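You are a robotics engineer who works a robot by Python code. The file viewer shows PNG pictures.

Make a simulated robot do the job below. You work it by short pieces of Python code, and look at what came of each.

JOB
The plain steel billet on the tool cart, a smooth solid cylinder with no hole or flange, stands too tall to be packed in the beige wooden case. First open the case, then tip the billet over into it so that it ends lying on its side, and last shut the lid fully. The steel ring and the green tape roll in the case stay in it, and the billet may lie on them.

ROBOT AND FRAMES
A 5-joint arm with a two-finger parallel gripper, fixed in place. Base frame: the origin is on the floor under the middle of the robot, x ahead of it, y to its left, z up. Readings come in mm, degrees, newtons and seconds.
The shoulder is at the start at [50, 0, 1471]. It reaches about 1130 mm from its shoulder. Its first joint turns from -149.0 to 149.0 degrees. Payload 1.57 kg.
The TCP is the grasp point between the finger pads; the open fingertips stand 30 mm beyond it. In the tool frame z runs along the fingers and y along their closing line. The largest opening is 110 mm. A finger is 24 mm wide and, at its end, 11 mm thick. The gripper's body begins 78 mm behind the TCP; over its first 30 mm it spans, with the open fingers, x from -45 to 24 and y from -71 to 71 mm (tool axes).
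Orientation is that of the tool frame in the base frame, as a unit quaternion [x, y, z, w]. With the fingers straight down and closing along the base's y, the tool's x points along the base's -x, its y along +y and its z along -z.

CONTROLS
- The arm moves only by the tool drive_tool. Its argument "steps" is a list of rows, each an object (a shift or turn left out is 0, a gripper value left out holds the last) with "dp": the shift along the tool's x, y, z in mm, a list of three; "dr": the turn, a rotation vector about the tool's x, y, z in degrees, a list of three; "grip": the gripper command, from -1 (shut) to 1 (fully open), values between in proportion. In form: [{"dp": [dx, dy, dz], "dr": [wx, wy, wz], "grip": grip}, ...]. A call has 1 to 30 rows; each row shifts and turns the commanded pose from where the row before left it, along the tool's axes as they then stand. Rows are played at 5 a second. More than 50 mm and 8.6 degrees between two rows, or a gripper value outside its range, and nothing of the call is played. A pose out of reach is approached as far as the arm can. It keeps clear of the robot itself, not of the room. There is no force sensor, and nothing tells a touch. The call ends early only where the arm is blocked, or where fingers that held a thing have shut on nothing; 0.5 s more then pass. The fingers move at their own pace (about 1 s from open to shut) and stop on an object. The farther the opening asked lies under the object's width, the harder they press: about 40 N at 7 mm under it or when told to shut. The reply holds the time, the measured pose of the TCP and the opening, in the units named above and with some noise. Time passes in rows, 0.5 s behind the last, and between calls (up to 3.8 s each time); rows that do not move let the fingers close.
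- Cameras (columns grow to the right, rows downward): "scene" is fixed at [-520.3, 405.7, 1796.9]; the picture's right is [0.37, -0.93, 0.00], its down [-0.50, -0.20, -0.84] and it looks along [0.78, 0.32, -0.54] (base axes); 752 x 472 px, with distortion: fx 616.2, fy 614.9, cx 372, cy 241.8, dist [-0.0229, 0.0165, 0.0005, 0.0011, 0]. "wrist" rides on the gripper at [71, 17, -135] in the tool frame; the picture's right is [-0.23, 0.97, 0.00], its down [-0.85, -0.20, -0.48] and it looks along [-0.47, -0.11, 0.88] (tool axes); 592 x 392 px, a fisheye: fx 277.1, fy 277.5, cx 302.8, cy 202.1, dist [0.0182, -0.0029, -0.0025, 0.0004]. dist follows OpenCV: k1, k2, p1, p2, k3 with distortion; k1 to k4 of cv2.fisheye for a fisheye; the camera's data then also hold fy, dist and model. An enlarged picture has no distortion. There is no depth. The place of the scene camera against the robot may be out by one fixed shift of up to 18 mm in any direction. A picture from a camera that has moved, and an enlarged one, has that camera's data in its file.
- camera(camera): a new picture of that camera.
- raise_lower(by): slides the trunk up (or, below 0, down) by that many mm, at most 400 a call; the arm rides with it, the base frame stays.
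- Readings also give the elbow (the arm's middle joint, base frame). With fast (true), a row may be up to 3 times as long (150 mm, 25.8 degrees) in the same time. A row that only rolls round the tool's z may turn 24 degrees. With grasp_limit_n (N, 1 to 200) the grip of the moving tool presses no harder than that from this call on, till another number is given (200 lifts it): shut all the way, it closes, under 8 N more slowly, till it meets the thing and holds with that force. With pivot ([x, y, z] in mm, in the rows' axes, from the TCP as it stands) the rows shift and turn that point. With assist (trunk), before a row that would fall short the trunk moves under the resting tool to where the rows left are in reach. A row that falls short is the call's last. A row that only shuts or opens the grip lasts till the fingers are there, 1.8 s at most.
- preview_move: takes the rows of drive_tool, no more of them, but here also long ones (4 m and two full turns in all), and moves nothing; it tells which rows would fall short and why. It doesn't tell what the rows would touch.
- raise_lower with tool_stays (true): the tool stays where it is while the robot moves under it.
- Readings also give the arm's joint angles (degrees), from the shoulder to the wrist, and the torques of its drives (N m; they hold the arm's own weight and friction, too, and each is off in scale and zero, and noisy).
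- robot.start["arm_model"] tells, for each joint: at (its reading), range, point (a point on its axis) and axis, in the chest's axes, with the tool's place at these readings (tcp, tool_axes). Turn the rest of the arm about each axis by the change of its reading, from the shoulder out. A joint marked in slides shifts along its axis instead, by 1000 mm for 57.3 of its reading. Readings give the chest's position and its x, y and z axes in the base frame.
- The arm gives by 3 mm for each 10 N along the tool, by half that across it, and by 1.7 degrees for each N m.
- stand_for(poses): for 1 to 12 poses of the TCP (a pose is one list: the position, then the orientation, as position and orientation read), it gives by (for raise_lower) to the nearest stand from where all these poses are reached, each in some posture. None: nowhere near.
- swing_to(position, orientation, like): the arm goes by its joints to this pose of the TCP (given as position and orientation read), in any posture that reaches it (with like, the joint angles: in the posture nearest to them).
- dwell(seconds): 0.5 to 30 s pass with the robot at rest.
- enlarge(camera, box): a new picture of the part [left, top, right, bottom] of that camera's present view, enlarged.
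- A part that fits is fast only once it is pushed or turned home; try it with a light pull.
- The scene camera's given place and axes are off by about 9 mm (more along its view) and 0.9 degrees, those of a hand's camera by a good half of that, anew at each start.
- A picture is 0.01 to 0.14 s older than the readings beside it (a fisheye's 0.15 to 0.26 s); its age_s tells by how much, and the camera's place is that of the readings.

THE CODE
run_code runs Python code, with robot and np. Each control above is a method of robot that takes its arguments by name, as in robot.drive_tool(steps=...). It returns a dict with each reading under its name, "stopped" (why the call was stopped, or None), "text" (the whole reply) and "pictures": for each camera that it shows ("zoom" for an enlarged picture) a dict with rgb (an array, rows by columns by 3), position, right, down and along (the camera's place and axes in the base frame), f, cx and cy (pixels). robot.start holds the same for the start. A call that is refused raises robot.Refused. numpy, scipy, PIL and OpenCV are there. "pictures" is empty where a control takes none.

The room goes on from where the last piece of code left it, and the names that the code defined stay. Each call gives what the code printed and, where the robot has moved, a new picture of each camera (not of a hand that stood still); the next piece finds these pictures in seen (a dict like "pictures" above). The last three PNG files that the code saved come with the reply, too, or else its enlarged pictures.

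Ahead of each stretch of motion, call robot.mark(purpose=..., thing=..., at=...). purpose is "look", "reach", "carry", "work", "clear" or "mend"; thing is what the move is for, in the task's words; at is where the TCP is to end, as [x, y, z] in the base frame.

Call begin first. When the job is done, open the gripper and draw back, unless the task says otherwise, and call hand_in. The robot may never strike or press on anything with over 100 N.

Request:
begin()

```text
The code runs in /workdir/runs/start0.
time_s: 0.0
position: [613.6, 265.2, 1232.6]
orientation: [-0.001, 1.0, -0.001, 0.0]
width: 110.1
joint angles: [-25.2, 0.0, 0.0, 5.9, 0.0, -90.0, 25.2]
joint torques: [0.07, -0.08, 0.04, 0.03, 0.01, -0.01, 0.01]
elbow: [523.5, 222.7, 1471.7]
trunk travel left (down, up): [-966.0, 4.0]
chest position: [-0.3, 0.2, 1470.7]
chest axes: [[1.0, 0.0, 0.0001], [0.0, 1.0, 0.0], [-0.0001, 0.0, 1.0]]
at 0 s; pictures: scene, wrist
```

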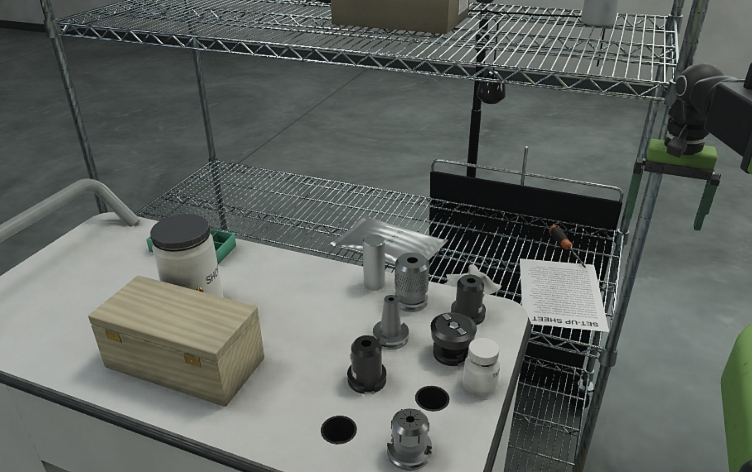

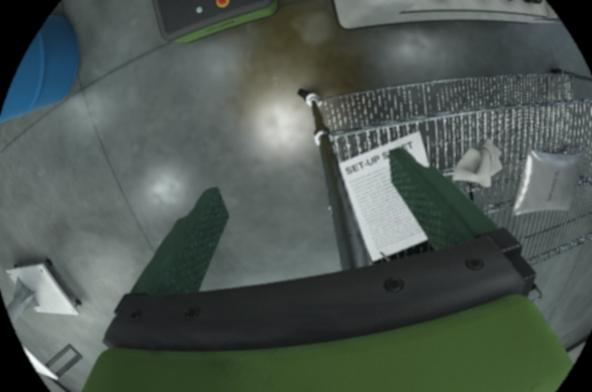

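```python
import json
s=robot.start
for k,v in s.items():
    if k!='pictures': print(k, v)
for c,p in s['pictures'].items():
    print(c,{k:v for k,v in p.items() if k!='rgb'})
r=robot.enlarge(camera='scene',box=[70,200,290,420])
print({k:v for k,v in r['pictures']['zoom'].items() if k!='rgb'}, r['pictures']['zoom']['rgb'].shape)
z1=r['pictures']['zoom']
r=robot.enlarge(camera='scene',box=[320,210,520,410])
z2=r['pictures']['zoom']
```

```text
stopped None
text time_s: 0.0
position: [613.6, 265.2, 1232.6]
orientation: [-0.001, 1.0, -0.001, 0.0]
width: 110.1
joint angles: [-25.2, 0.0, 0.0, 5.9, 0.0, -90.0, 25.2]
joint torques: [0.07, -0.08, 0.04, 0.03, 0.01, -0.01, 0.01]
elbow: [523.5, 222.7, 1471.7]
trunk travel left (down, up): [-966.0, 4.0]
chest position: [-0.3, 0.2, 1470.7]
chest axes: [[1.0, 0.0, 0.0001], [0.0, 1.0, 0.0], [-0.0001, 0.0, 1.0]]
time_s 0.0
position [613.6, 265.2, 1232.6]
orientation [-0.001, 1.0, -0.001, 0.0]
width 110.1
joint angles [-25.2, 0.0, 0.0, 5.9, 0.0, -90.0, 25.2]
joint torques [0.07, -0.08, 0.04, 0.03, 0.01, -0.01, 0.01]
elbow [523.5, 222.7, 1471.7]
trunk travel left (down, up) [-966.0, 4.0]
chest position [-0.3, 0.2, 1470.7]
chest axes [[1.0, 0.0, 0.0001], [0.0, 1.0, 0.0], [-0.0001, 0.0, 1.0]]
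arm_model {'at': [-25.19, 0.0, 0.0, 5.94, 0.0, -90.0, 25.2], 'range': [[-147.0, 147.0], [0.0, 0.0], [0.0, 0.0], [0.0, 22.0], [-164.0, 164.0], [-115.0, 115.0], [-172.0, 172.0]], 'point': [[50.1, -0.1, -109.9], [50.2, -0.1, 0.1], [412.1, 170.2, 0.1], [524.0, 222.9, 0.1], [524.0, 222.9, 0.1], [614.5, 265.4, 0.1], [614.5, 265.4, -64.9]], 'axis': [[-0.0001, 0.0, -1.0], [0.0, 0.0, 0.0], [0.0, 0.0, 0.0], [0.9049, 0.4257, -0.0001], [0.9049, 0.4257, -0.0001], [0.4257, -0.9049, 0.0], [-0.0001, 0.0, -1.0]], 'slides': [False, False, False, True, False, False, False], 'tcp': [614.5, 265.4, -237.9], 'tool_axes': [[-1.0, 0.0, 0.0001], [0.0001, 1.0, 0.0], [-0.0001, 0.0, -1.0]]}
scene {'position': array([-520.3,  405.7, 1796.9]), 'right': array([ 0.374 , -0.9274,  0.    ]), 'down': array([-0.4988, -0.2012, -0.843 ]), 'along': array([ 0.7818,  0.3153, -0.5379]), 'f': 616.2, 'cx': 372.0, 'cy': 241.8, 'fy': 614.9, 'dist': array([-0.0229,  0.0165,  0.0005,  0.0011,  0.    ]), 'model': 'radial', 'age_s': 0.029}
wrist {'position': array([ 544.2,  283.4, 1369.9]), 'right': array([2.256e-01, 9.742e-01, 4.000e-04]), 'down': array([ 0.8548, -0.1981,  0.4795]), 'along': array([ 0.4672, -0.1078, -0.8775]), 'f': 277.1, 'cx': 302.8, 'cy': 202.1, 'fy': 277.5, 'dist': array([ 0.0182, -0.0029, -0.0025,  0.0004]), 'model': 'fisheye', 'age_s': 0.239}
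{'position': array([-520.3,  405.7, 1796.9]), 'right': array([ 0.374 , -0.9274,  0.    ]), 'down': array([-0.4988, -0.2012, -0.843 ]), 'along': array([ 0.7818,  0.3153, -0.5379]), 'f': 1310.0, 'cx': 786.6, 'cy': 89.6, 'age_s': 0.029} (472, 752, 3)
at 0 s; pictures: 002_zoom.png, 003_zoom.png
```

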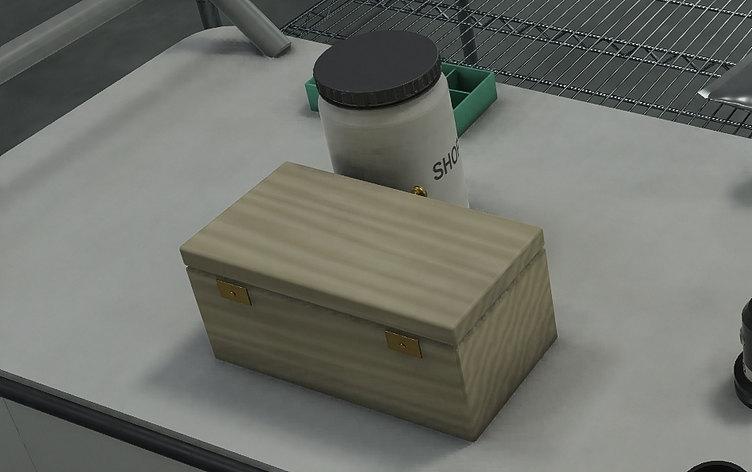

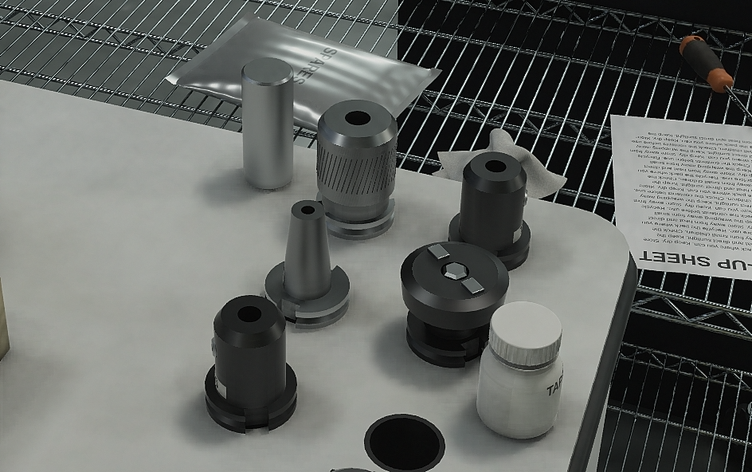

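```python
import cv2
from PIL import Image
from scipy.spatial.transform import Rotation as Rot
def Rm(p): return np.array([p['right'],p['down'],p['along']],float)
def ray(p,u,v):
    K=np.array([[p['f'],0,p['cx']],[0,p.get('fy',p['f']),p['cy']],[0,0,1.]])
    pt=np.array([[[u,v]]],float)
    if 'dist' in p and p.get('model')=='fisheye':
        q=cv2.fisheye.undistortPoints(pt,K,np.array(p['dist'],float))[0,0]
    elif 'dist' in p:
        q=cv2.undistortPoints(pt,K,np.array(p['dist'],float))[0,0]
    else:
        q=np.array([(u-p['cx'])/p['f'],(v-p['cy'])/p['f']])
    d=Rm(p).T@np.array([q[0],q[1],1.]); return np.array(p['position'],float),d/np.linalg.norm(d)
def onz(p,u,v,z):
    o,d=ray(p,u,v); return o+d*(z-o[2])/d[2]
def proj(p,X):
    X=np.atleast_2d(np.array(X,float)); c=(X-np.array(p['position']))@Rm(p).T
    K=np.array([[p['f'],0,p['cx']],[0,p.get('fy',p['f']),p['cy']],[0,0,1.]])
    if 'dist' in p and p.get('model')=='fisheye':
        return cv2.fisheye.projectPoints(c[None],np.zeros(3),np.zeros(3),K,np.array(p['dist'],float))[0][0]
    return cv2.projectPoints(c,np.zeros(3),np.zeros(3),K,np.array(p.get('dist',np.zeros(5)),float))[0][:,0]
def tri(obs):
    A=np.zeros((3,3));b=np.zeros(3);rs=[ray(*o) for o in obs]
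    for o,d in rs:
        M=np.eye(3)-np.outer(d,d);A+=M;b+=M@o
    X=np.linalg.solve(A,b)
    return X,[np.linalg.norm(np.cross(X-o,d)) for o,d in rs]
np.set_printoptions(precision=1,suppress=True)
S0=s['pictures']['scene'];W0=s['pictures']['wrist']
z3=robot.enlarge(camera='wrist',box=[320,0,580,160])['pictures']['zoom']
z4=robot.enlarge(camera='scene',box=[160,250,260,320])['pictures']['zoom']
z5=robot.enlarge(camera='scene',box=[420,240,660,472])['pictures']['zoom']
```

```text
at 0 s; pictures: 004_zoom.png, 005_zoom.png, 006_zoom.png
```

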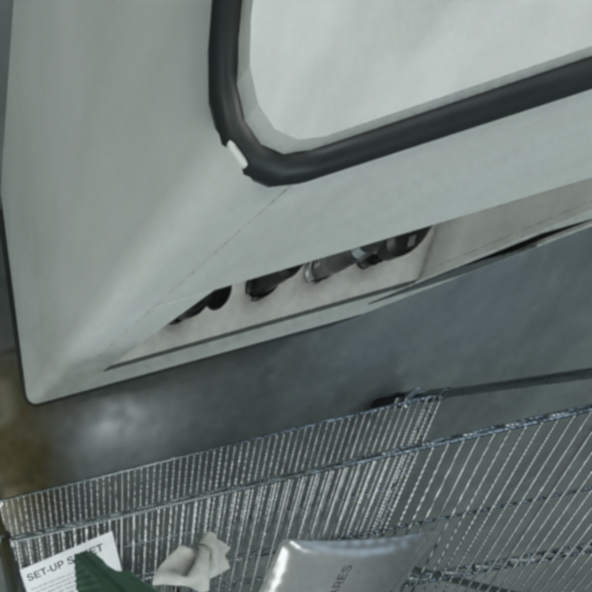

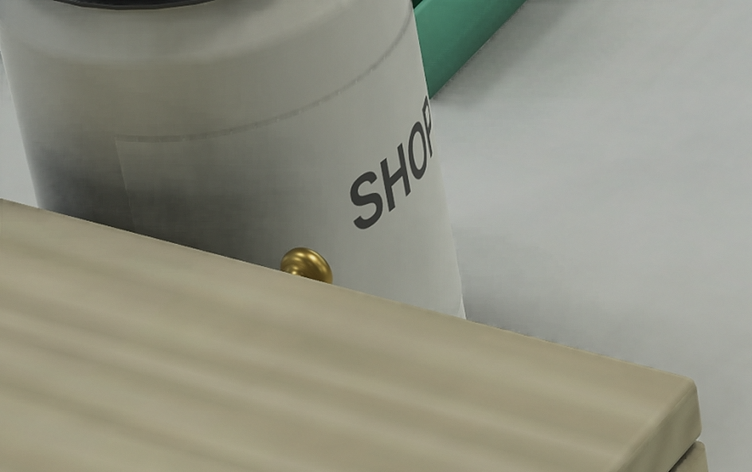

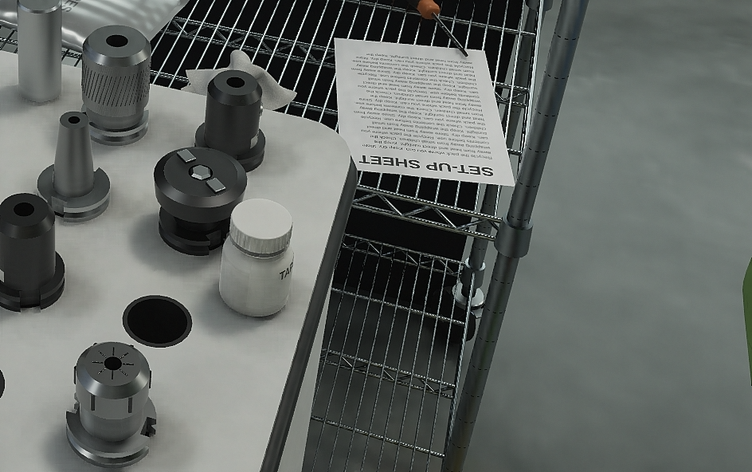

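```python
print(tri([(z3,262,145),(z5,343,135)]))
print('sheet corner',tri([(z3,113,532),(z5,355,170)]))
for z in (850,900,950,1000):
    print(z)
    print(' edge far', onz(S0,120,213,z),onz(S0,250,242,z),onz(S0,500,299,z),' wrist',onz(z3,310,150,z),onz(z3,590,57,z))
    print(' edge right', onz(z5,350,170,z),onz(z5,262,470,z),' wrist',onz(z3,240,5,z),onz(z3,238,90,z))
    print(' case bottom',onz(z1,216,358,z),onz(z1,474,441,z),onz(z1,557,338,z))
    print(' billet',onz(z2,267,178,z))
```

```text
(array([ 420.9,  483.2, 1081.3]), [np.float64(3.7562012941715395), np.float64(3.756201294171527)])
sheet corner (array([728.9, 493.2, 803. ]), [np.float64(11.92536018840059), np.float64(11.925360188400509)])
850
 edge far [ 718.3 1747.4  850. ] [ 724.5 1283.9  850. ] [728.9 565.3 850. ]  wrist [338.3 703.8 850. ] [339.6 961.9 850. ]
 edge right [658.1 484.4 850. ] [214.9 484.6 850. ]  wrist [230.1 611.5 850. ] [279.7 618.8 850. ]
 case bottom [ 168.2 1309.2  850. ] [ 172.2 1003.8  850. ] [ 323.4 1002.4  850. ]
 billet [662.9 878.3 850. ]
900
 edge far [ 652.9 1676.6  900. ] [ 658.8 1237.6  900. ] [662.9 556.9 900. ]  wrist [358.1 663.4 900. ] [359.2 896.6 900. ]
 edge right [595.9 480.3 900. ] [176.1 480.5 900. ]  wrist [260.3 580.  900. ] [305.2 586.5 900. ]
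 case bottom [ 131.8 1261.5  900. ] [135.6 972.3 900. ] [278.8 970.9 900. ]
 billet [600.5 853.3 900. ]
950
 edge far [ 587.5 1605.7  950. ] [ 593.1 1191.2  950. ] [597.  548.4 950. ]  wrist [377.9 623.  950. ] [378.9 831.4 950. ]
 edge right [533.7 476.1 950. ] [137.3 476.3 950. ]  wrist [290.5 548.4 950. ] [330.6 554.3 950. ]
 case bottom [  95.5 1213.8  950. ] [ 99.1 940.7 950. ] [234.3 939.4 950. ]
 billet [538.  828.4 950. ]
1000
 edge far [ 522.1 1534.9 1000. ] [ 527.3 1144.8 1000. ] [ 531.  540. 1000.]  wrist [ 397.7  582.5 1000. ] [ 398.6  766.1 1000. ]
 edge right [ 471.5  472.  1000. ] [  98.5  472.1 1000. ]  wrist [ 320.7  516.9 1000. ] [ 356.  522. 1000.]
 case bottom [  59.1 1166.1 1000. ] [  62.5  909.1 1000. ] [ 189.7  907.9 1000. ]
 billet [ 475.5  803.4 1000. ]
at 0 s; pictures: none, as the robot has not moved
```

```python
za=robot.enlarge(camera='scene',box=[75,268,195,378])['pictures']['zoom']
zb=robot.enlarge(camera='scene',box=[165,296,285,412])['pictures']['zoom']
zc=robot.enlarge(camera='scene',box=[330,222,450,300])['pictures']['zoom']
```

```text
at 0 s; pictures: 007_zoom.png, 008_zoom.png, 009_zoom.png
```

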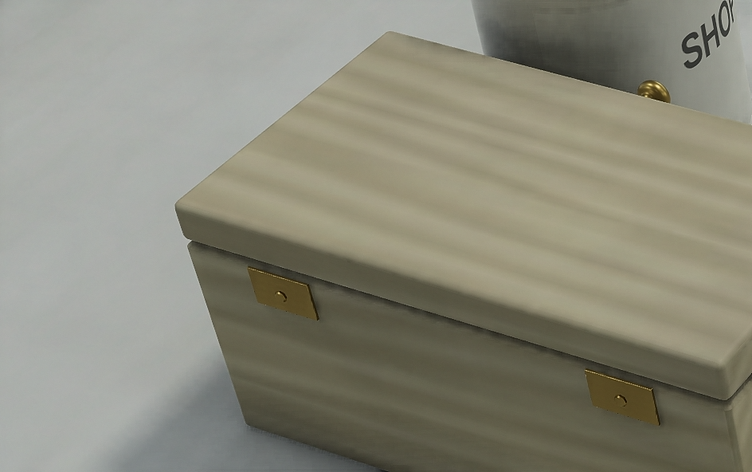

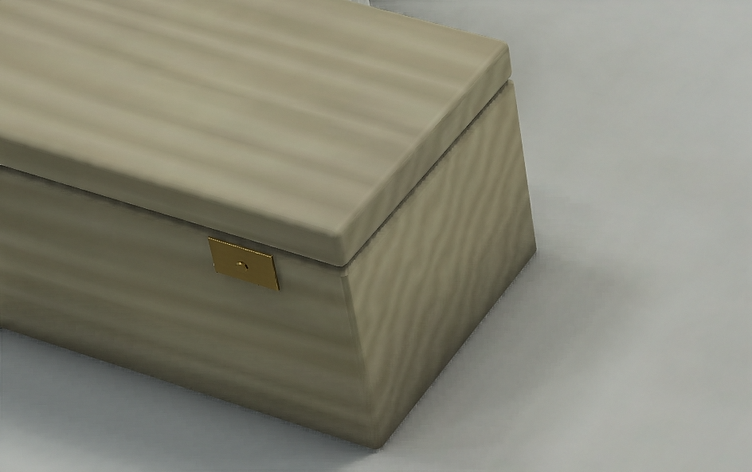

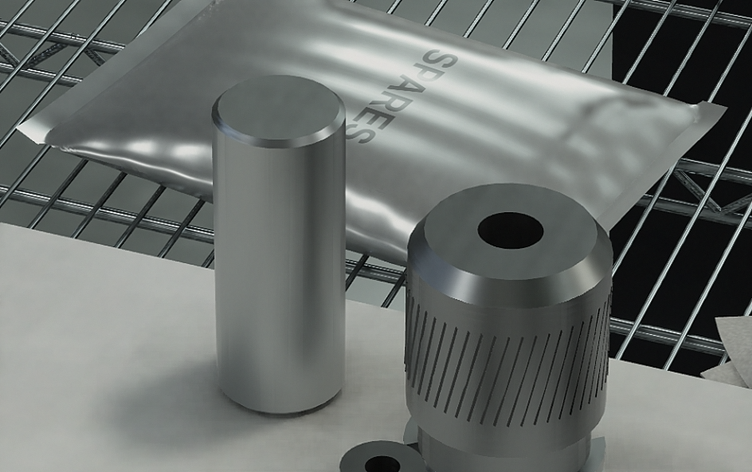

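```python
from scipy.optimize import least_squares
ZT=1078.
def casept(q,a,b,h):
    x0,y0,yaw,D,L,H,Hb=q
    c,s_=np.cos(yaw),np.sin(yaw)
    return np.array([x0+c*a*D-s_*b*L,y0+s_*a*D+c*b*L,ZT+[0,Hb,H][h]])
obsC=[(za,(0,1,2),(174,203)),(za,(1,1,2),(389,29)),(za,(0,1,1),(186,242)),(za,(0,1,0),(247,426)),
 (zb,(0,0,2),(338,234)),(zb,(1,0,2),(509,42)),(zb,(0,0,1),(344,268)),(zb,(1,0,1),(513,78)),(zb,(0,0,0),(379,450)),(zb,(1,0,0),(537,251))]
f=lambda q:np.concatenate([proj(p,casept(q,*k))[0]-uv for p,k,uv in obsC])
o=least_squares(f,[5,860,0,115,232,100,85]);print(o.x,np.degrees(o.x[2]),o.fun);qc=o.x
# knob at mid length
oo,d=ray(z4,308,268); ym=casept(qc,1,.5,2)[1]; print('knob',oo+d*(ym-oo[1])/d[1], casept(qc,1,.5,2))
# billet
def vert(p,ub,ut):
    B=onz(p,*ub,ZT);oo,d=ray(p,*ut);t=np.dot(B[:2]-oo[:2],d[:2])/np.dot(d[:2],d[:2]);return B,oo+d*t
B,T=vert(zc,(280,378),(279,107));print(B,T,134/zc['f']*np.dot(T-zc['position'],zc['along']))
for n,ub,ut in [('knurl',(355,222),(357,118)),('cone',(306,303),(307,209)),('blk1',(252,405),(248,314)),('blk2',(489,248),(494,166)),('mill',(450,337),(455,270))]:
    print(n,vert(z2,ub,ut))
for z in (1180,1200,1220,1240):
    c=onz(z1,377,62,z);print('jar top',c,np.linalg.norm(onz(z1,313,70,z)-onz(z1,440,54,z)))
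print('shelf post',onz(S0,640,180,1200))
```

```text
[  4.  858.4   0.  117.  233.5 110.2  92.7] 0.5105484203562699 [ 0.9  0.3 -0.1 -0.3  0.8 -1.5 -1.  -0.5  0.9  0.2 -0.8 -0.5  1.6  2.6
 -0.4 -1.6 -0.2  1.6 -2.2 -0.4]
knob [ 130.5  976.2 1180.9] [ 119.9  976.2 1188.2]
[ 381.6  765.  1078. ] [ 381.4  765.5 1182. ] 41.43836510270315
knurl (array([ 349.8,  677.7, 1078. ]), array([ 349.3,  679.5, 1178. ]))
cone (array([ 245.2,  680.2, 1078. ]), array([ 244.9,  680.8, 1165.7]))
blk1 (array([ 134.6,  677.9, 1078. ]), array([ 133.7,  680. , 1160.1]))
blk2 (array([ 358.1,  570.6, 1078. ]), array([ 357.6,  573.4, 1156.4]))
mill (array([ 249.8,  571.3, 1078. ]), array([ 249.6,  572.2, 1140.4]))
jar top [ 280.7 1128.6 1180. ] 111.18324132351053
jar top [ 254.7 1105.2 1200. ] 107.57866225644912
jar top [ 228.8 1081.7 1220. ] 103.97408318938783
jar top [ 202.8 1058.3 1240. ] 100.36950412232615
shelf post [ 791.5  315.  1200. ]
at 0 s; pictures: none, as the robot has not moved
```

```python
zj=robot.enlarge(camera='scene',box=[125,205,255,305])['pictures']['zoom']
zg=robot.enlarge(camera='scene',box=[590,50,752,240])['pictures']['zoom']
zs=robot.enlarge(camera='scene',box=[400,0,752,240])['pictures']['zoom']
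```

```text
at 0 s; pictures: 010_zoom.png, 011_zoom.png, 012_zoom.png
```

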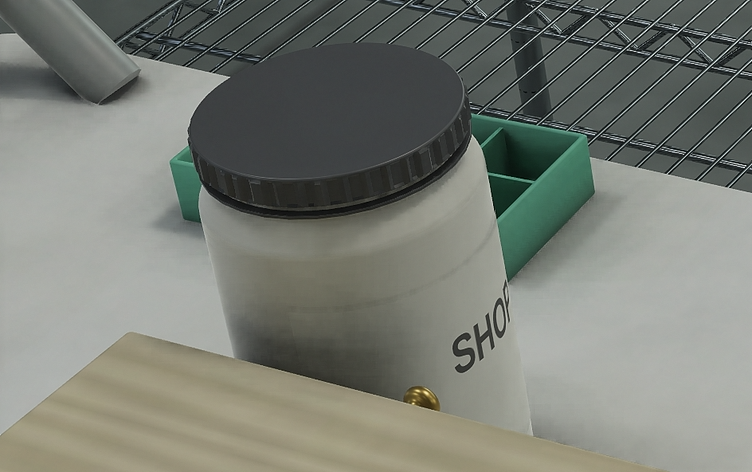

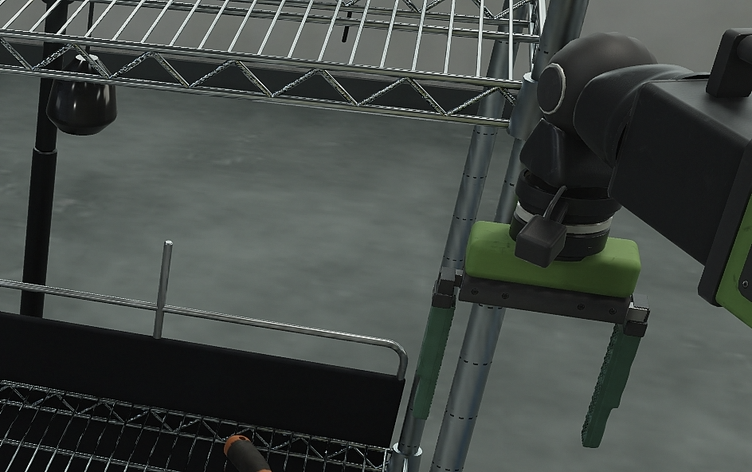

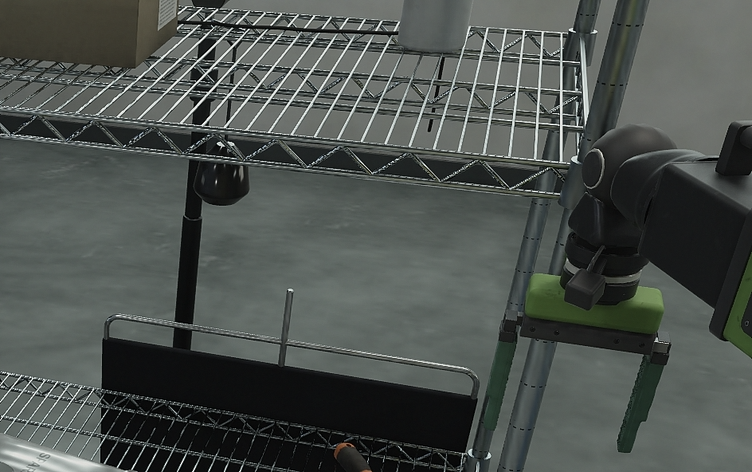

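```python
from scipy.spatial.transform import Slerp
AM=s['arm_model']
def fk(j,chest_z):
    R=np.eye(3);t=np.zeros(3)
    for i in range(7):
        a=np.array(AM['axis'][i]);
        if np.linalg.norm(a)<.5: continue
        a=a/np.linalg.norm(a);p=np.array(AM['point'][i]);d=j[i]-AM['at'][i]
        if AM['slides'][i]: Ri=np.eye(3);ti=a*d*1000/57.3
        else: Ri=Rot.from_rotvec(a*np.radians(d)).as_matrix();ti=p-Ri@p
        t=R@ti+t;R=R@Ri
    return R@np.array(AM['tcp'])+t+[0,0,chest_z],R@np.array(AM['tool_axes']).T
def ik(P,R,j0=None):
    W=P-238*R[:,2];az=np.degrees(np.arctan2(W[1],W[0]-50.1));rad=np.hypot(W[1],W[0]-50.1)
    j=np.array([-az,0,0,5.94+(rad-623.8)*57.3/1000,0,-80,30.])
    if j0 is not None: j[4:]=j0[4:]
    def f(w):
        jj=j.copy();jj[4:]=w;return Rot.from_matrix(fk(jj,0)[1].T@R).as_rotvec()
    j[4:]=least_squares(f,j[4:]).x
    return j,W,rad
def pose(r): return np.array(r['position'],float),Rot.from_quat(r['orientation']).as_matrix()
def rows_from(P,R,poses,grips=None):
    rows=[]
    for i,(P2,R2) in enumerate(poses):
        row={'dp':[float(x) for x in R.T@(P2-P)],'dr':[float(x) for x in Rot.from_matrix(R.T@R2).as_rotvec(degrees=True)]}
        if grips is not None and grips[i] is not None: row['grip']=float(grips[i])
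        rows.append(row);P,R=P2,R2
    return rows
def Rknob(al,ph):
    a,p=np.radians([al,ph])
    x=[-np.cos(a),-np.sin(a)*np.sin(p),np.sin(a)*np.cos(p)];y=[0,np.cos(p),np.sin(p)]
    return np.array([x,y,np.cross(x,y)]).T
def gw(w): return w/55.-1
cur=s
P0,R0=pose(cur)
K=np.array([130.5,976,1180.5]);Rk=Rknob(25,50)
Ppre=K-100*Rk[:,2];print(Ppre,ik(Ppre,Rk))
H=np.array([3,976,1171.])
for a in (0,30,60,90,110):
    Q=Rot.from_rotvec([0,-np.radians(a),0]).as_matrix()
    print(a,H+Q@(K-20*Rk[:,2]-H),ik(H+Q@(K-20*Rk[:,2]-H),Q@Rk))
pv=robot.preview_move(steps=rows_from(P0,R0,[(np.array([430,700,1270.]),Rknob(10,35)),(Ppre,Rk),(K-20*Rk[:,2],Rk)]))
print(pv['text'])
f1=robot.enlarge(camera='wrist',box=[120,160,260,310])['pictures']['zoom']
f2=robot.enlarge(camera='wrist',box=[370,125,520,275])['pictures']['zoom']
f3=robot.enlarge(camera='scene',box=[610,150,730,236])['pictures']['zoom']
```

```text
[ 172.8  906.6 1238.8] (array([-73.2,   0. ,   0. ,  14.6,  46.1, -57.1,  47.1]), array([ 273.3,  741.3, 1377.4]), np.float64(774.2205470417656))
0 [ 139.   962.1 1192.2] (array([-76.6,   0. ,   0. ,  17.1,  44.5, -54.7,  50. ]), array([ 239.5,  796.9, 1330.8]), np.float64(819.0848926166524))
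30 [ 110.2  962.1 1257.3] (array([-84.4,   0. ,   0. ,  16.1,  11.2, -46.9,  55.7]), array([ 127.9,  796.9, 1427.7]), np.float64(800.6710341662666))
60 [  52.7  962.1 1299.3] (array([-94.8,   0. ,   0. ,  16. , -28.1, -48.2,  69.2]), array([ -17.1,  796.9, 1455.7]), np.float64(799.708292111449))
90 [ -18.2  962.1 1307. ] (array([-104.6,    0. ,    0. ,   17.4,  -60.2,  -58.3,   73.3]), array([-156.8,  796.9, 1407.5]), np.float64(823.2997155418855))
110 [ -63.4  962.1 1291.5] (array([-109.2,    0. ,    0. ,   18.6,  -77.4,  -64.7,   69. ]), array([-228.1,  796.9, 1338.6]), np.float64(844.0316924752973))
would fall short: row 1, 2, 3 (row 1: the arm can't take that pose from this posture; short by 450.0 mm and 35.0 degrees; no clear posture reaches the last pose from here; with assist the robot looks for a place from which the rows are in reach)
at 0 s; pictures: scene, wrist, 014_zoom.png, 015_zoom.png, 016_zoom.png
```

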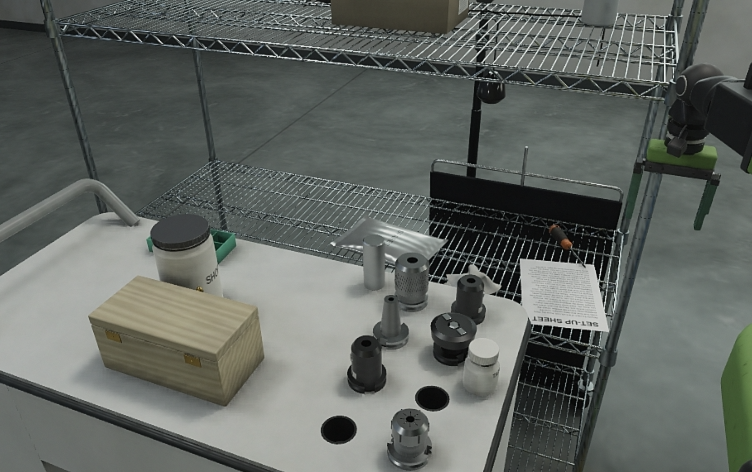

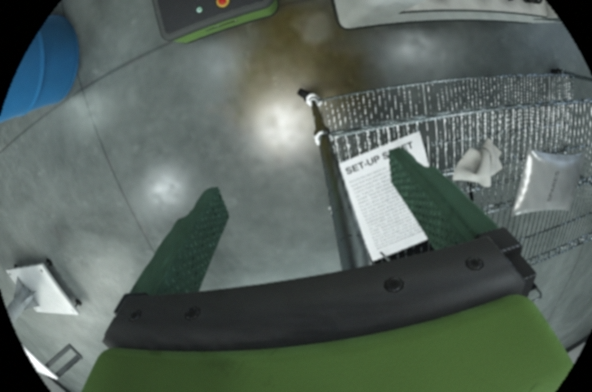

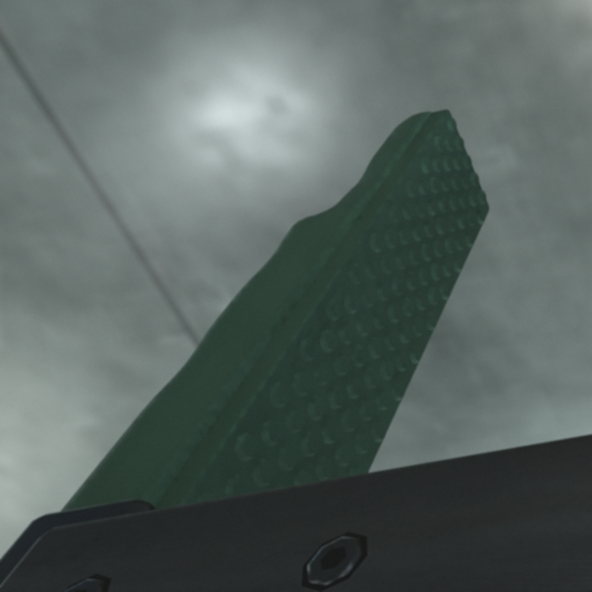

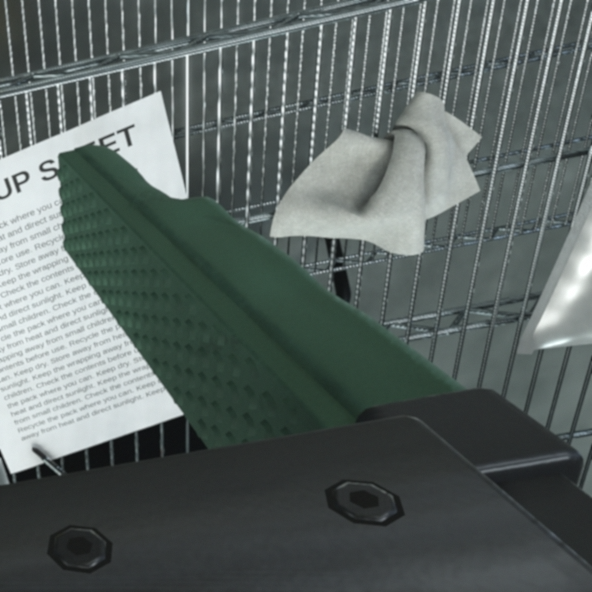

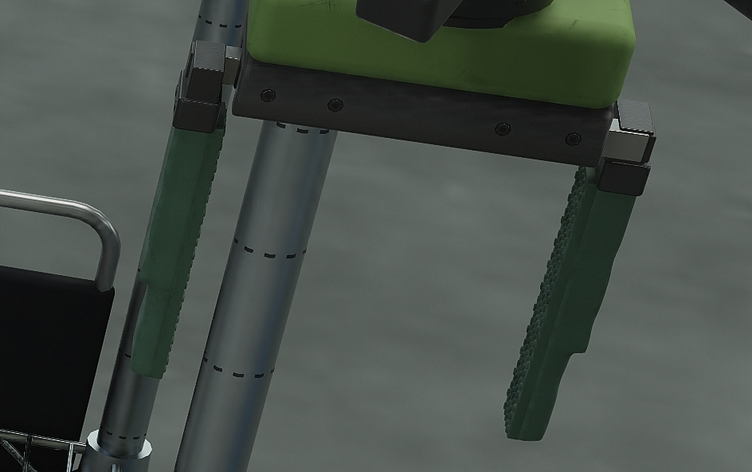

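```python
for sy,p,uvs in ((-1,f1,[(448,110),(489,208)]),(1,f2,[(59,154),(65,250)])):
    for sx,uv in zip((1,-1),uvs):
        X=P0+R0@np.array([12*sx,55*sy,30]);o_,d=ray(p,*uv);ot=R0.T@(o_-P0);dt=R0.T@d
        print(sy,sx,proj(p,X),uv,ot+dt*(30-ot[2])/dt[2],ot, 'scene',proj(f3,X))
def wpath(keys,ns):
    # keys: list of (P,R); smooth path in joint space
    from scipy.interpolate import PchipInterpolator
    Q=[];j=None
    for P,R in keys:
        j,W,rad=ik(P,R,j);Q.append(np.r_[j,W[2]])
    t=np.r_[0,np.cumsum(ns)];f=PchipInterpolator(t,np.array(Q))
    err=PchipInterpolator(t,np.array([k[0]-fk(q[:7],q[7])[0] for k,q in zip(keys,Q)]))
    out=[]
    for i in range(1,t[-1]+1):
        q=f(i);P,R=fk(q[:7],q[7]);out.append((P+err(i),Rot.from_matrix(R).as_matrix()))
    return out
def chk(rows): return max(np.linalg.norm(r['dp']) for r in rows),max(np.linalg.norm(r['dr']) for r in rows)
Rmid=Rknob(10,38);Wmid=np.array([400,590,1465.]);Pmid=Wmid+238*Rmid[:,2]
path=wpath([(P0,R0),(Pmid,Rmid),(Ppre,Rk)],[14,9])
for P,R in path: print(P,ik(P,R)[1])
rows=rows_from(P0,R0,path);print(chk(rows))
print(robot.preview_move(steps=rows)['text'])
print(robot.preview_move(steps=[{'dp':[0,0,20]}]*10)['text'])
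```

```text
-1 1 [[443.   78.6]] (448, 110) [  5.2 -56.7  30. ] [  69.4   18.1 -137.3] scene [[524.3 446.3]]
-1 -1 [[485.2 178.7]] (489, 208) [-19.2 -56.8  30. ] [  69.4   18.1 -137.3] scene [[521.4 412.4]]
1 1 [[ 30.  128.9]] (59, 154) [ 4.8 60.8 30. ] [  69.4   18.1 -137.3] scene [[179.2 385.4]]
1 -1 [[ 39.6 227. ]] (65, 250) [-19.4  60.4  30. ] [  69.4   18.1 -137.3] scene [[181.8 353.5]]
[ 604.7  308.2 1233. ] [ 600.6  295.  1470.6]
[ 593.7  350.3 1234.1] [ 587.1  323.3 1470.5]
[ 580.8  391.1 1236. ] [ 573.   350.6 1470.4]
[ 566.   430.6 1238.4] [ 558.5  376.9 1470.2]
[ 549.6  468.7 1241.4] [ 543.5  402.3 1469.9]
[ 531.7  505.1 1244.9] [ 528.2  426.8 1469.6]
[ 512.6  540.  1248.7] [ 512.6  450.4 1469.2]
[ 492.4  573.  1252.9] [ 496.8  473.  1468.8]
[ 471.3  604.4 1257.3] [ 480.8  494.8 1468.3]
[ 449.6  633.9 1261.8] [ 464.6  515.6 1467.8]
[ 427.3  661.7 1266.4] [ 448.4  535.6 1467.2]
[ 404.6  687.6 1271.1] [ 432.2  554.6 1466.5]
[ 381.7  711.8 1275.7] [ 416.   572.7 1465.8]
[ 358.7  734.3 1280.3] [ 400.  590. 1465.]
[ 335.9  755.7 1283.3] [ 384.3  606.9 1462.7]
[ 313.7  776.6 1283.6] [ 369.   623.9 1457.6]
[ 292.   796.9 1281.5] [ 354.2  640.9 1450.1]
[ 270.8  816.8 1277.4] [ 339.7  657.9 1440.7]
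[ 250.   836.  1271.6] [ 325.6  675.  1429.6]
[ 229.8  854.7 1264.4] [ 311.8  691.9 1417.4]
[ 210.2  872.7 1256.3] [ 298.5  708.6 1404.4]
[ 191.2  890.  1247.7] [ 285.7  725.1 1390.9]
[ 172.8  906.6 1238.8] [ 273.3  741.3 1377.4]
(np.float64(43.95317494268159), np.float64(3.457223688255524))
would fall short: row 11, 15, 16, 17, 18, 19, 20, 21, 22, 23 (row 11: the arm can't take that pose from this posture; short by 12.0 mm and 1.0 degrees; no clear posture reaches the last pose from here; with assist the robot looks for a place from which the rows are in reach)
would fall short: row 1, 2, 3, 4, 5, 6, 7, 8, 9, 10 (row 1: the arm can't take that pose from this posture; short by 20.0 mm and 0.0 degrees; the last pose is in reach with the trunk moved by -200.0 mm; with assist the robot looks for a place from which the rows are in reach)
at 0 s; pictures: scene, wrist
```

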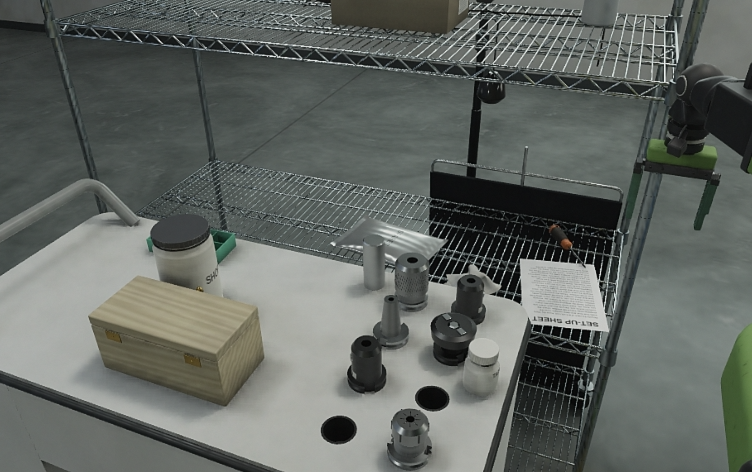

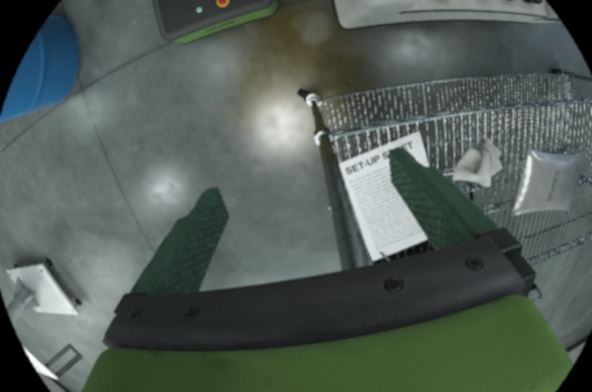

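```python
def lvl(R,xy,zw): return np.array([xy[0],xy[1],zw+237.9*R[2,2]])
Rk=Rknob(15,35)
GK=np.array([4.,0,21.])   # knob place in the tool frame
Pg=K-Rk@GK;print(Pg,ik(Pg,Rk))
zw=1470.6
Ppre=lvl(Rk,Pg[:2]+[12,-8],zw)
Rmid=Rknob(12,28);Pmid=lvl(Rmid,[320,770],zw)
path=wpath([(P0,R0),(Pmid,Rmid),(Ppre,Rk)],[15,7])
gr=[gw(w) for w in np.linspace(110,40,23)[1:]]
rows=rows_from(P0,R0,path,gr);print(chk(rows))
for P,R in path[::2]: print(P,ik(P,R)[1])
pv=robot.preview_move(steps=rows);print(pv['text'])
LOG=[]
def show(r):
    global cur
    cur=r;LOG.append(r);print(r['text'])
if 'would fall short' not in pv['text']:
    robot.mark(purpose='reach',thing="knob of the wooden case's lid",at=[float(x) for x in Pg])
    show(robot.drive_tool(steps=rows[:15]))
    CP,CR=path[14]
```

```text
[ 139.8  965.  1196.3] (array([-79.7,   0. ,   0. ,  18.7,  24.1, -60.1,  68.4]), array([ 201.4,  833.1, 1384.6]), np.float64(846.7264742696387))
(np.float64(43.38578504957804), np.float64(2.8724029661823325))
[ 600.4  306.5 1232.9] [ 601.5  295.2 1470.6]
[ 570.2  386.3 1235.1] [ 576.1  352.8 1470.6]
[ 535.5  461.8 1239. ] [ 548.5  408.7 1470.6]
[ 497.1  532.8 1244.1] [ 518.6  463.  1470.7]
[ 455.7  599.2 1249.9] [ 485.9  515.7 1470.7]
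[ 411.9  660.9 1255.6] [ 450.3  566.5 1470.7]
[ 366.5  717.8 1260.8] [ 411.5  615.  1470.7]
[ 320.   770.  1265.1] [ 369.5  660.7 1470.7]
[ 273.6  821.6 1269.2] [ 326.3  706.4 1470.7]
[ 226.7  875.7 1274. ] [ 282.8  754.  1470.7]
[ 177.5  930.2 1279.4] [ 237.2  801.8 1470.7]
every row is in reach
time_s: 4.3
position: [321.1, 770.1, 1266.0]
orientation: [-0.023, 0.964, 0.244, -0.099]
width: 61.9
joint angles: [-64.1, 0.0, 0.0, 12.2, 24.1, -70.7, 57.2]
joint torques: [0.51, -0.06, 0.03, 0.08, 0.45, 0.31, 0.03]
elbow: [326.3, 571.8, 1471.9]
joints allow a turn about the tool's z of: [110.0, -230.0]
trunk travel left (down, up): [-966.0, 4.0]
chest position: [-0.4, 0.2, 1470.3]
chest axes: [[1.0, 0.0, 0.0002], [0.0, 1.0, -0.0001], [-0.0002, 0.0001, 1.0]]
at 4 s; pictures: scene, wrist
```

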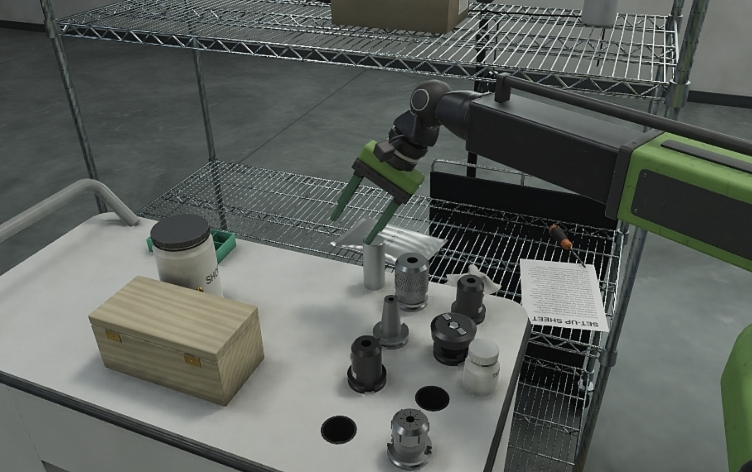

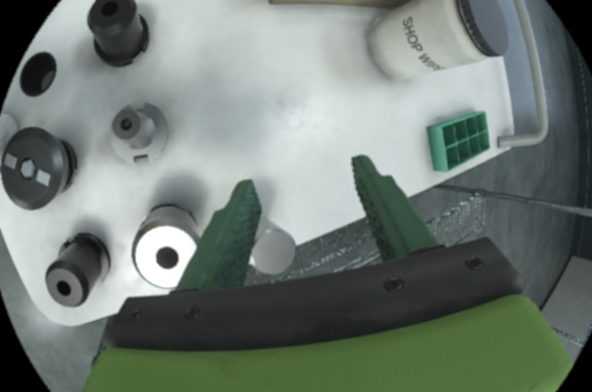

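```python
W1=seen['wrist'];S1=seen['scene'];r1=cur
def Z(cam,box): return robot.enlarge(camera=cam,box=box)['pictures']['zoom']
a1=Z('wrist',[200,140,400,290]);a2=Z('wrist',[20,100,220,320]);a3=Z('scene',[315,135,445,250])
```

```text
at 4 s; pictures: 024_zoom.png, 025_zoom.png, 026_zoom.png
```

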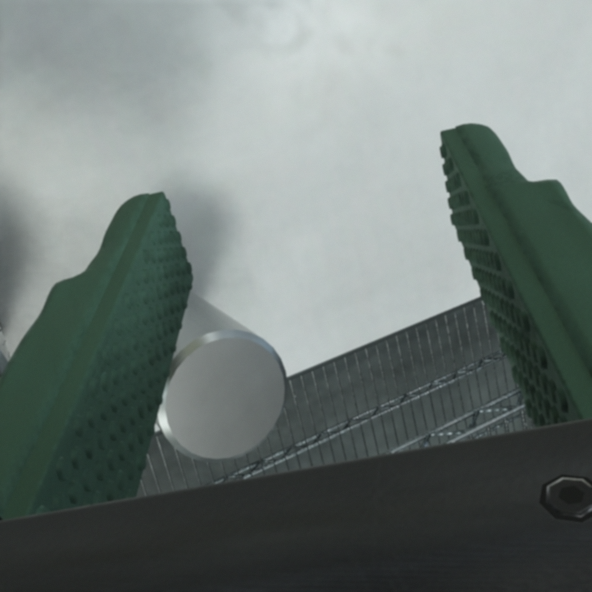

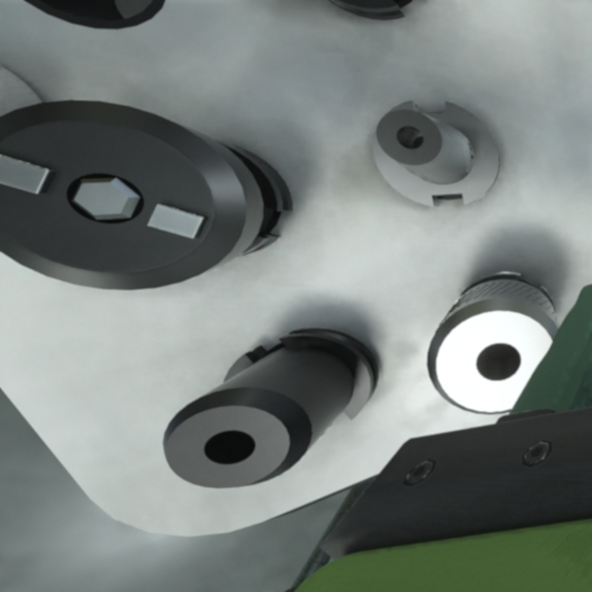

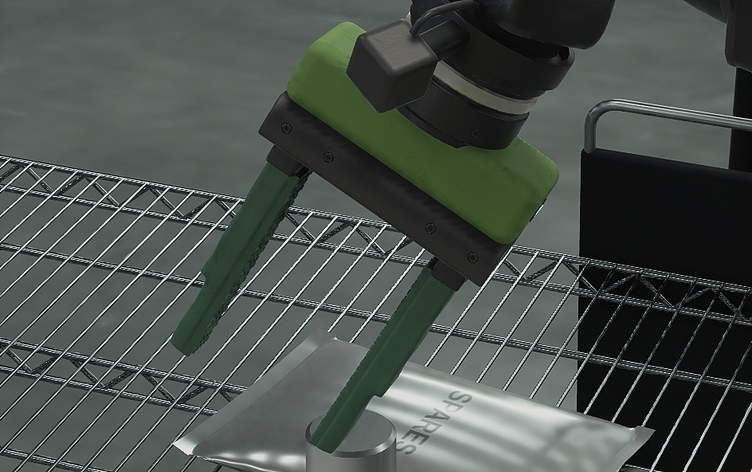

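```python
tb=tri([(a1,224,398),(zc,279,107)]);print('billet',tb)
print('knurl',tri([(a2,498,362),(zc,510.5,230)]))
print('cone',tri([(a2,410,137),(z2,307.5,209.5)]))
print('blk2',tri([(a2,229,447),(z2,494.5,166)]))
print('blk1',tri([(W1,110,8),(z2,248,314)]))
print('jar',tri([(W1,488,22),(zj,326,110)]))
print(fk(cur['joint angles'],1470.5)[0],CP)
if abs(tb[0][2]-1182)<25:
    show(robot.drive_tool(steps=rows[15:]));CP,CR=path[-1]
```

```text
billet (array([ 387. ,  767.5, 1178.2]), [np.float64(0.240057957369766), np.float64(0.2400579573694783)])
knurl (array([ 355.9,  678.7, 1175.1]), [np.float64(2.324874139044742), np.float64(2.324874139044849)])
cone (array([ 242.,  679., 1168.]), [np.float64(0.35659903691999967), np.float64(0.3565990369197938)])
blk2 (array([ 351.6,  569. , 1164.6]), [np.float64(3.9013917135494487), np.float64(3.901391713549328)])
blk1 (array([ 130.8,  679.7, 1162.7]), [np.float64(0.7914807684445165), np.float64(0.79148076844455)])
jar (array([ 195.1, 1053.3, 1252. ]), [np.float64(4.714362405845732), np.float64(4.714362405845278)])
[ 322.1  770.1 1265.6] [ 320.   770.  1265.1]
time_s: 6.5
position: [152.9, 958.3, 1283.8]
orientation: [-0.04, 0.945, 0.3, -0.124]
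width: 40.4
joint angles: [-78.7, 0.0, 0.0, 18.5, 24.7, -60.3, 67.3]
joint torques: [0.37, -0.07, 0.02, -0.1, 0.58, 0.67, -0.03]
elbow: [195.0, 727.7, 1471.4]
joints allow a turn about the tool's z of: [100.0, -240.0]
trunk travel left (down, up): [-966.0, 4.0]
chest position: [-0.5, 0.2, 1470.7]
chest axes: [[1.0, 0.0, 0.0003], [0.0, 1.0, -0.0001], [-0.0003, 0.0001, 1.0]]
at 6 s; pictures: scene, wrist
```

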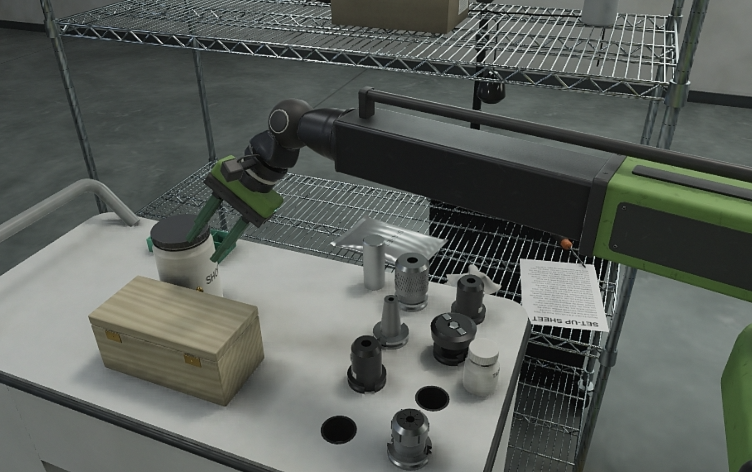

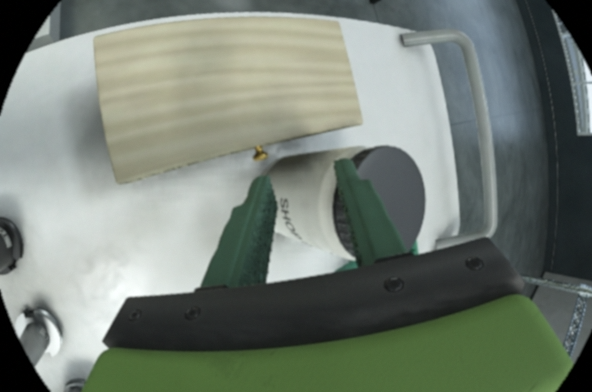

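```python
W2=seen['wrist'];S2=seen['scene'];r2=cur
b1=Z('wrist',[235,110,375,225]);b2=Z('wrist',[80,15,260,195]);b3=Z('scene',[170,145,300,275])
```

```text
at 6 s; pictures: 029_zoom.png, 030_zoom.png, 031_zoom.png
```

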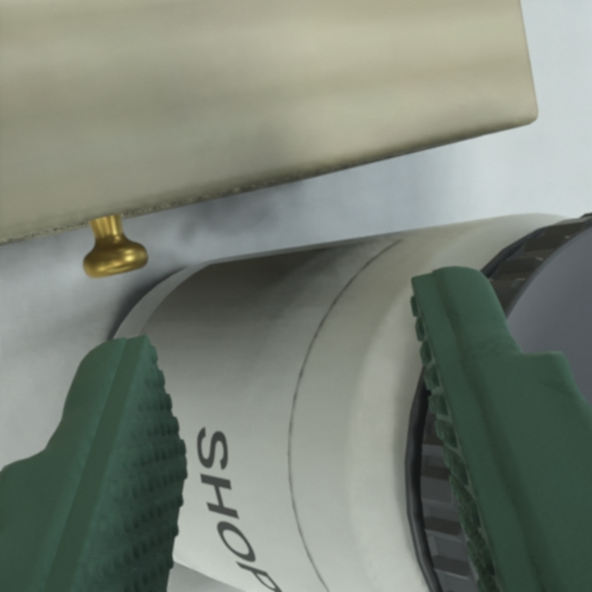

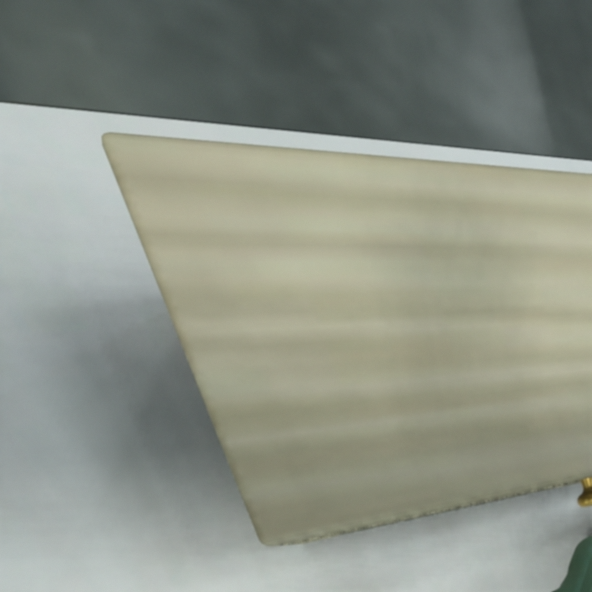

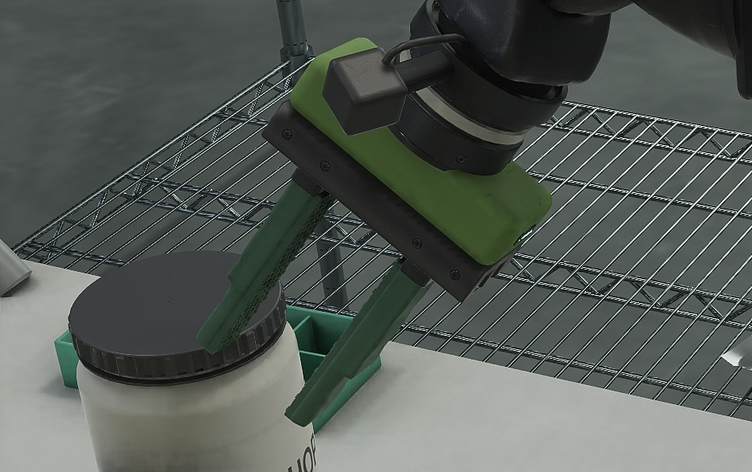

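```python
b4=Z('wrist',[290,5,430,145]);b5=Z('wrist',[320,135,500,305]);b6=Z('wrist',[110,260,220,350])
```

```text
at 6 s; pictures: 032_zoom.png, 033_zoom.png, 034_zoom.png
```

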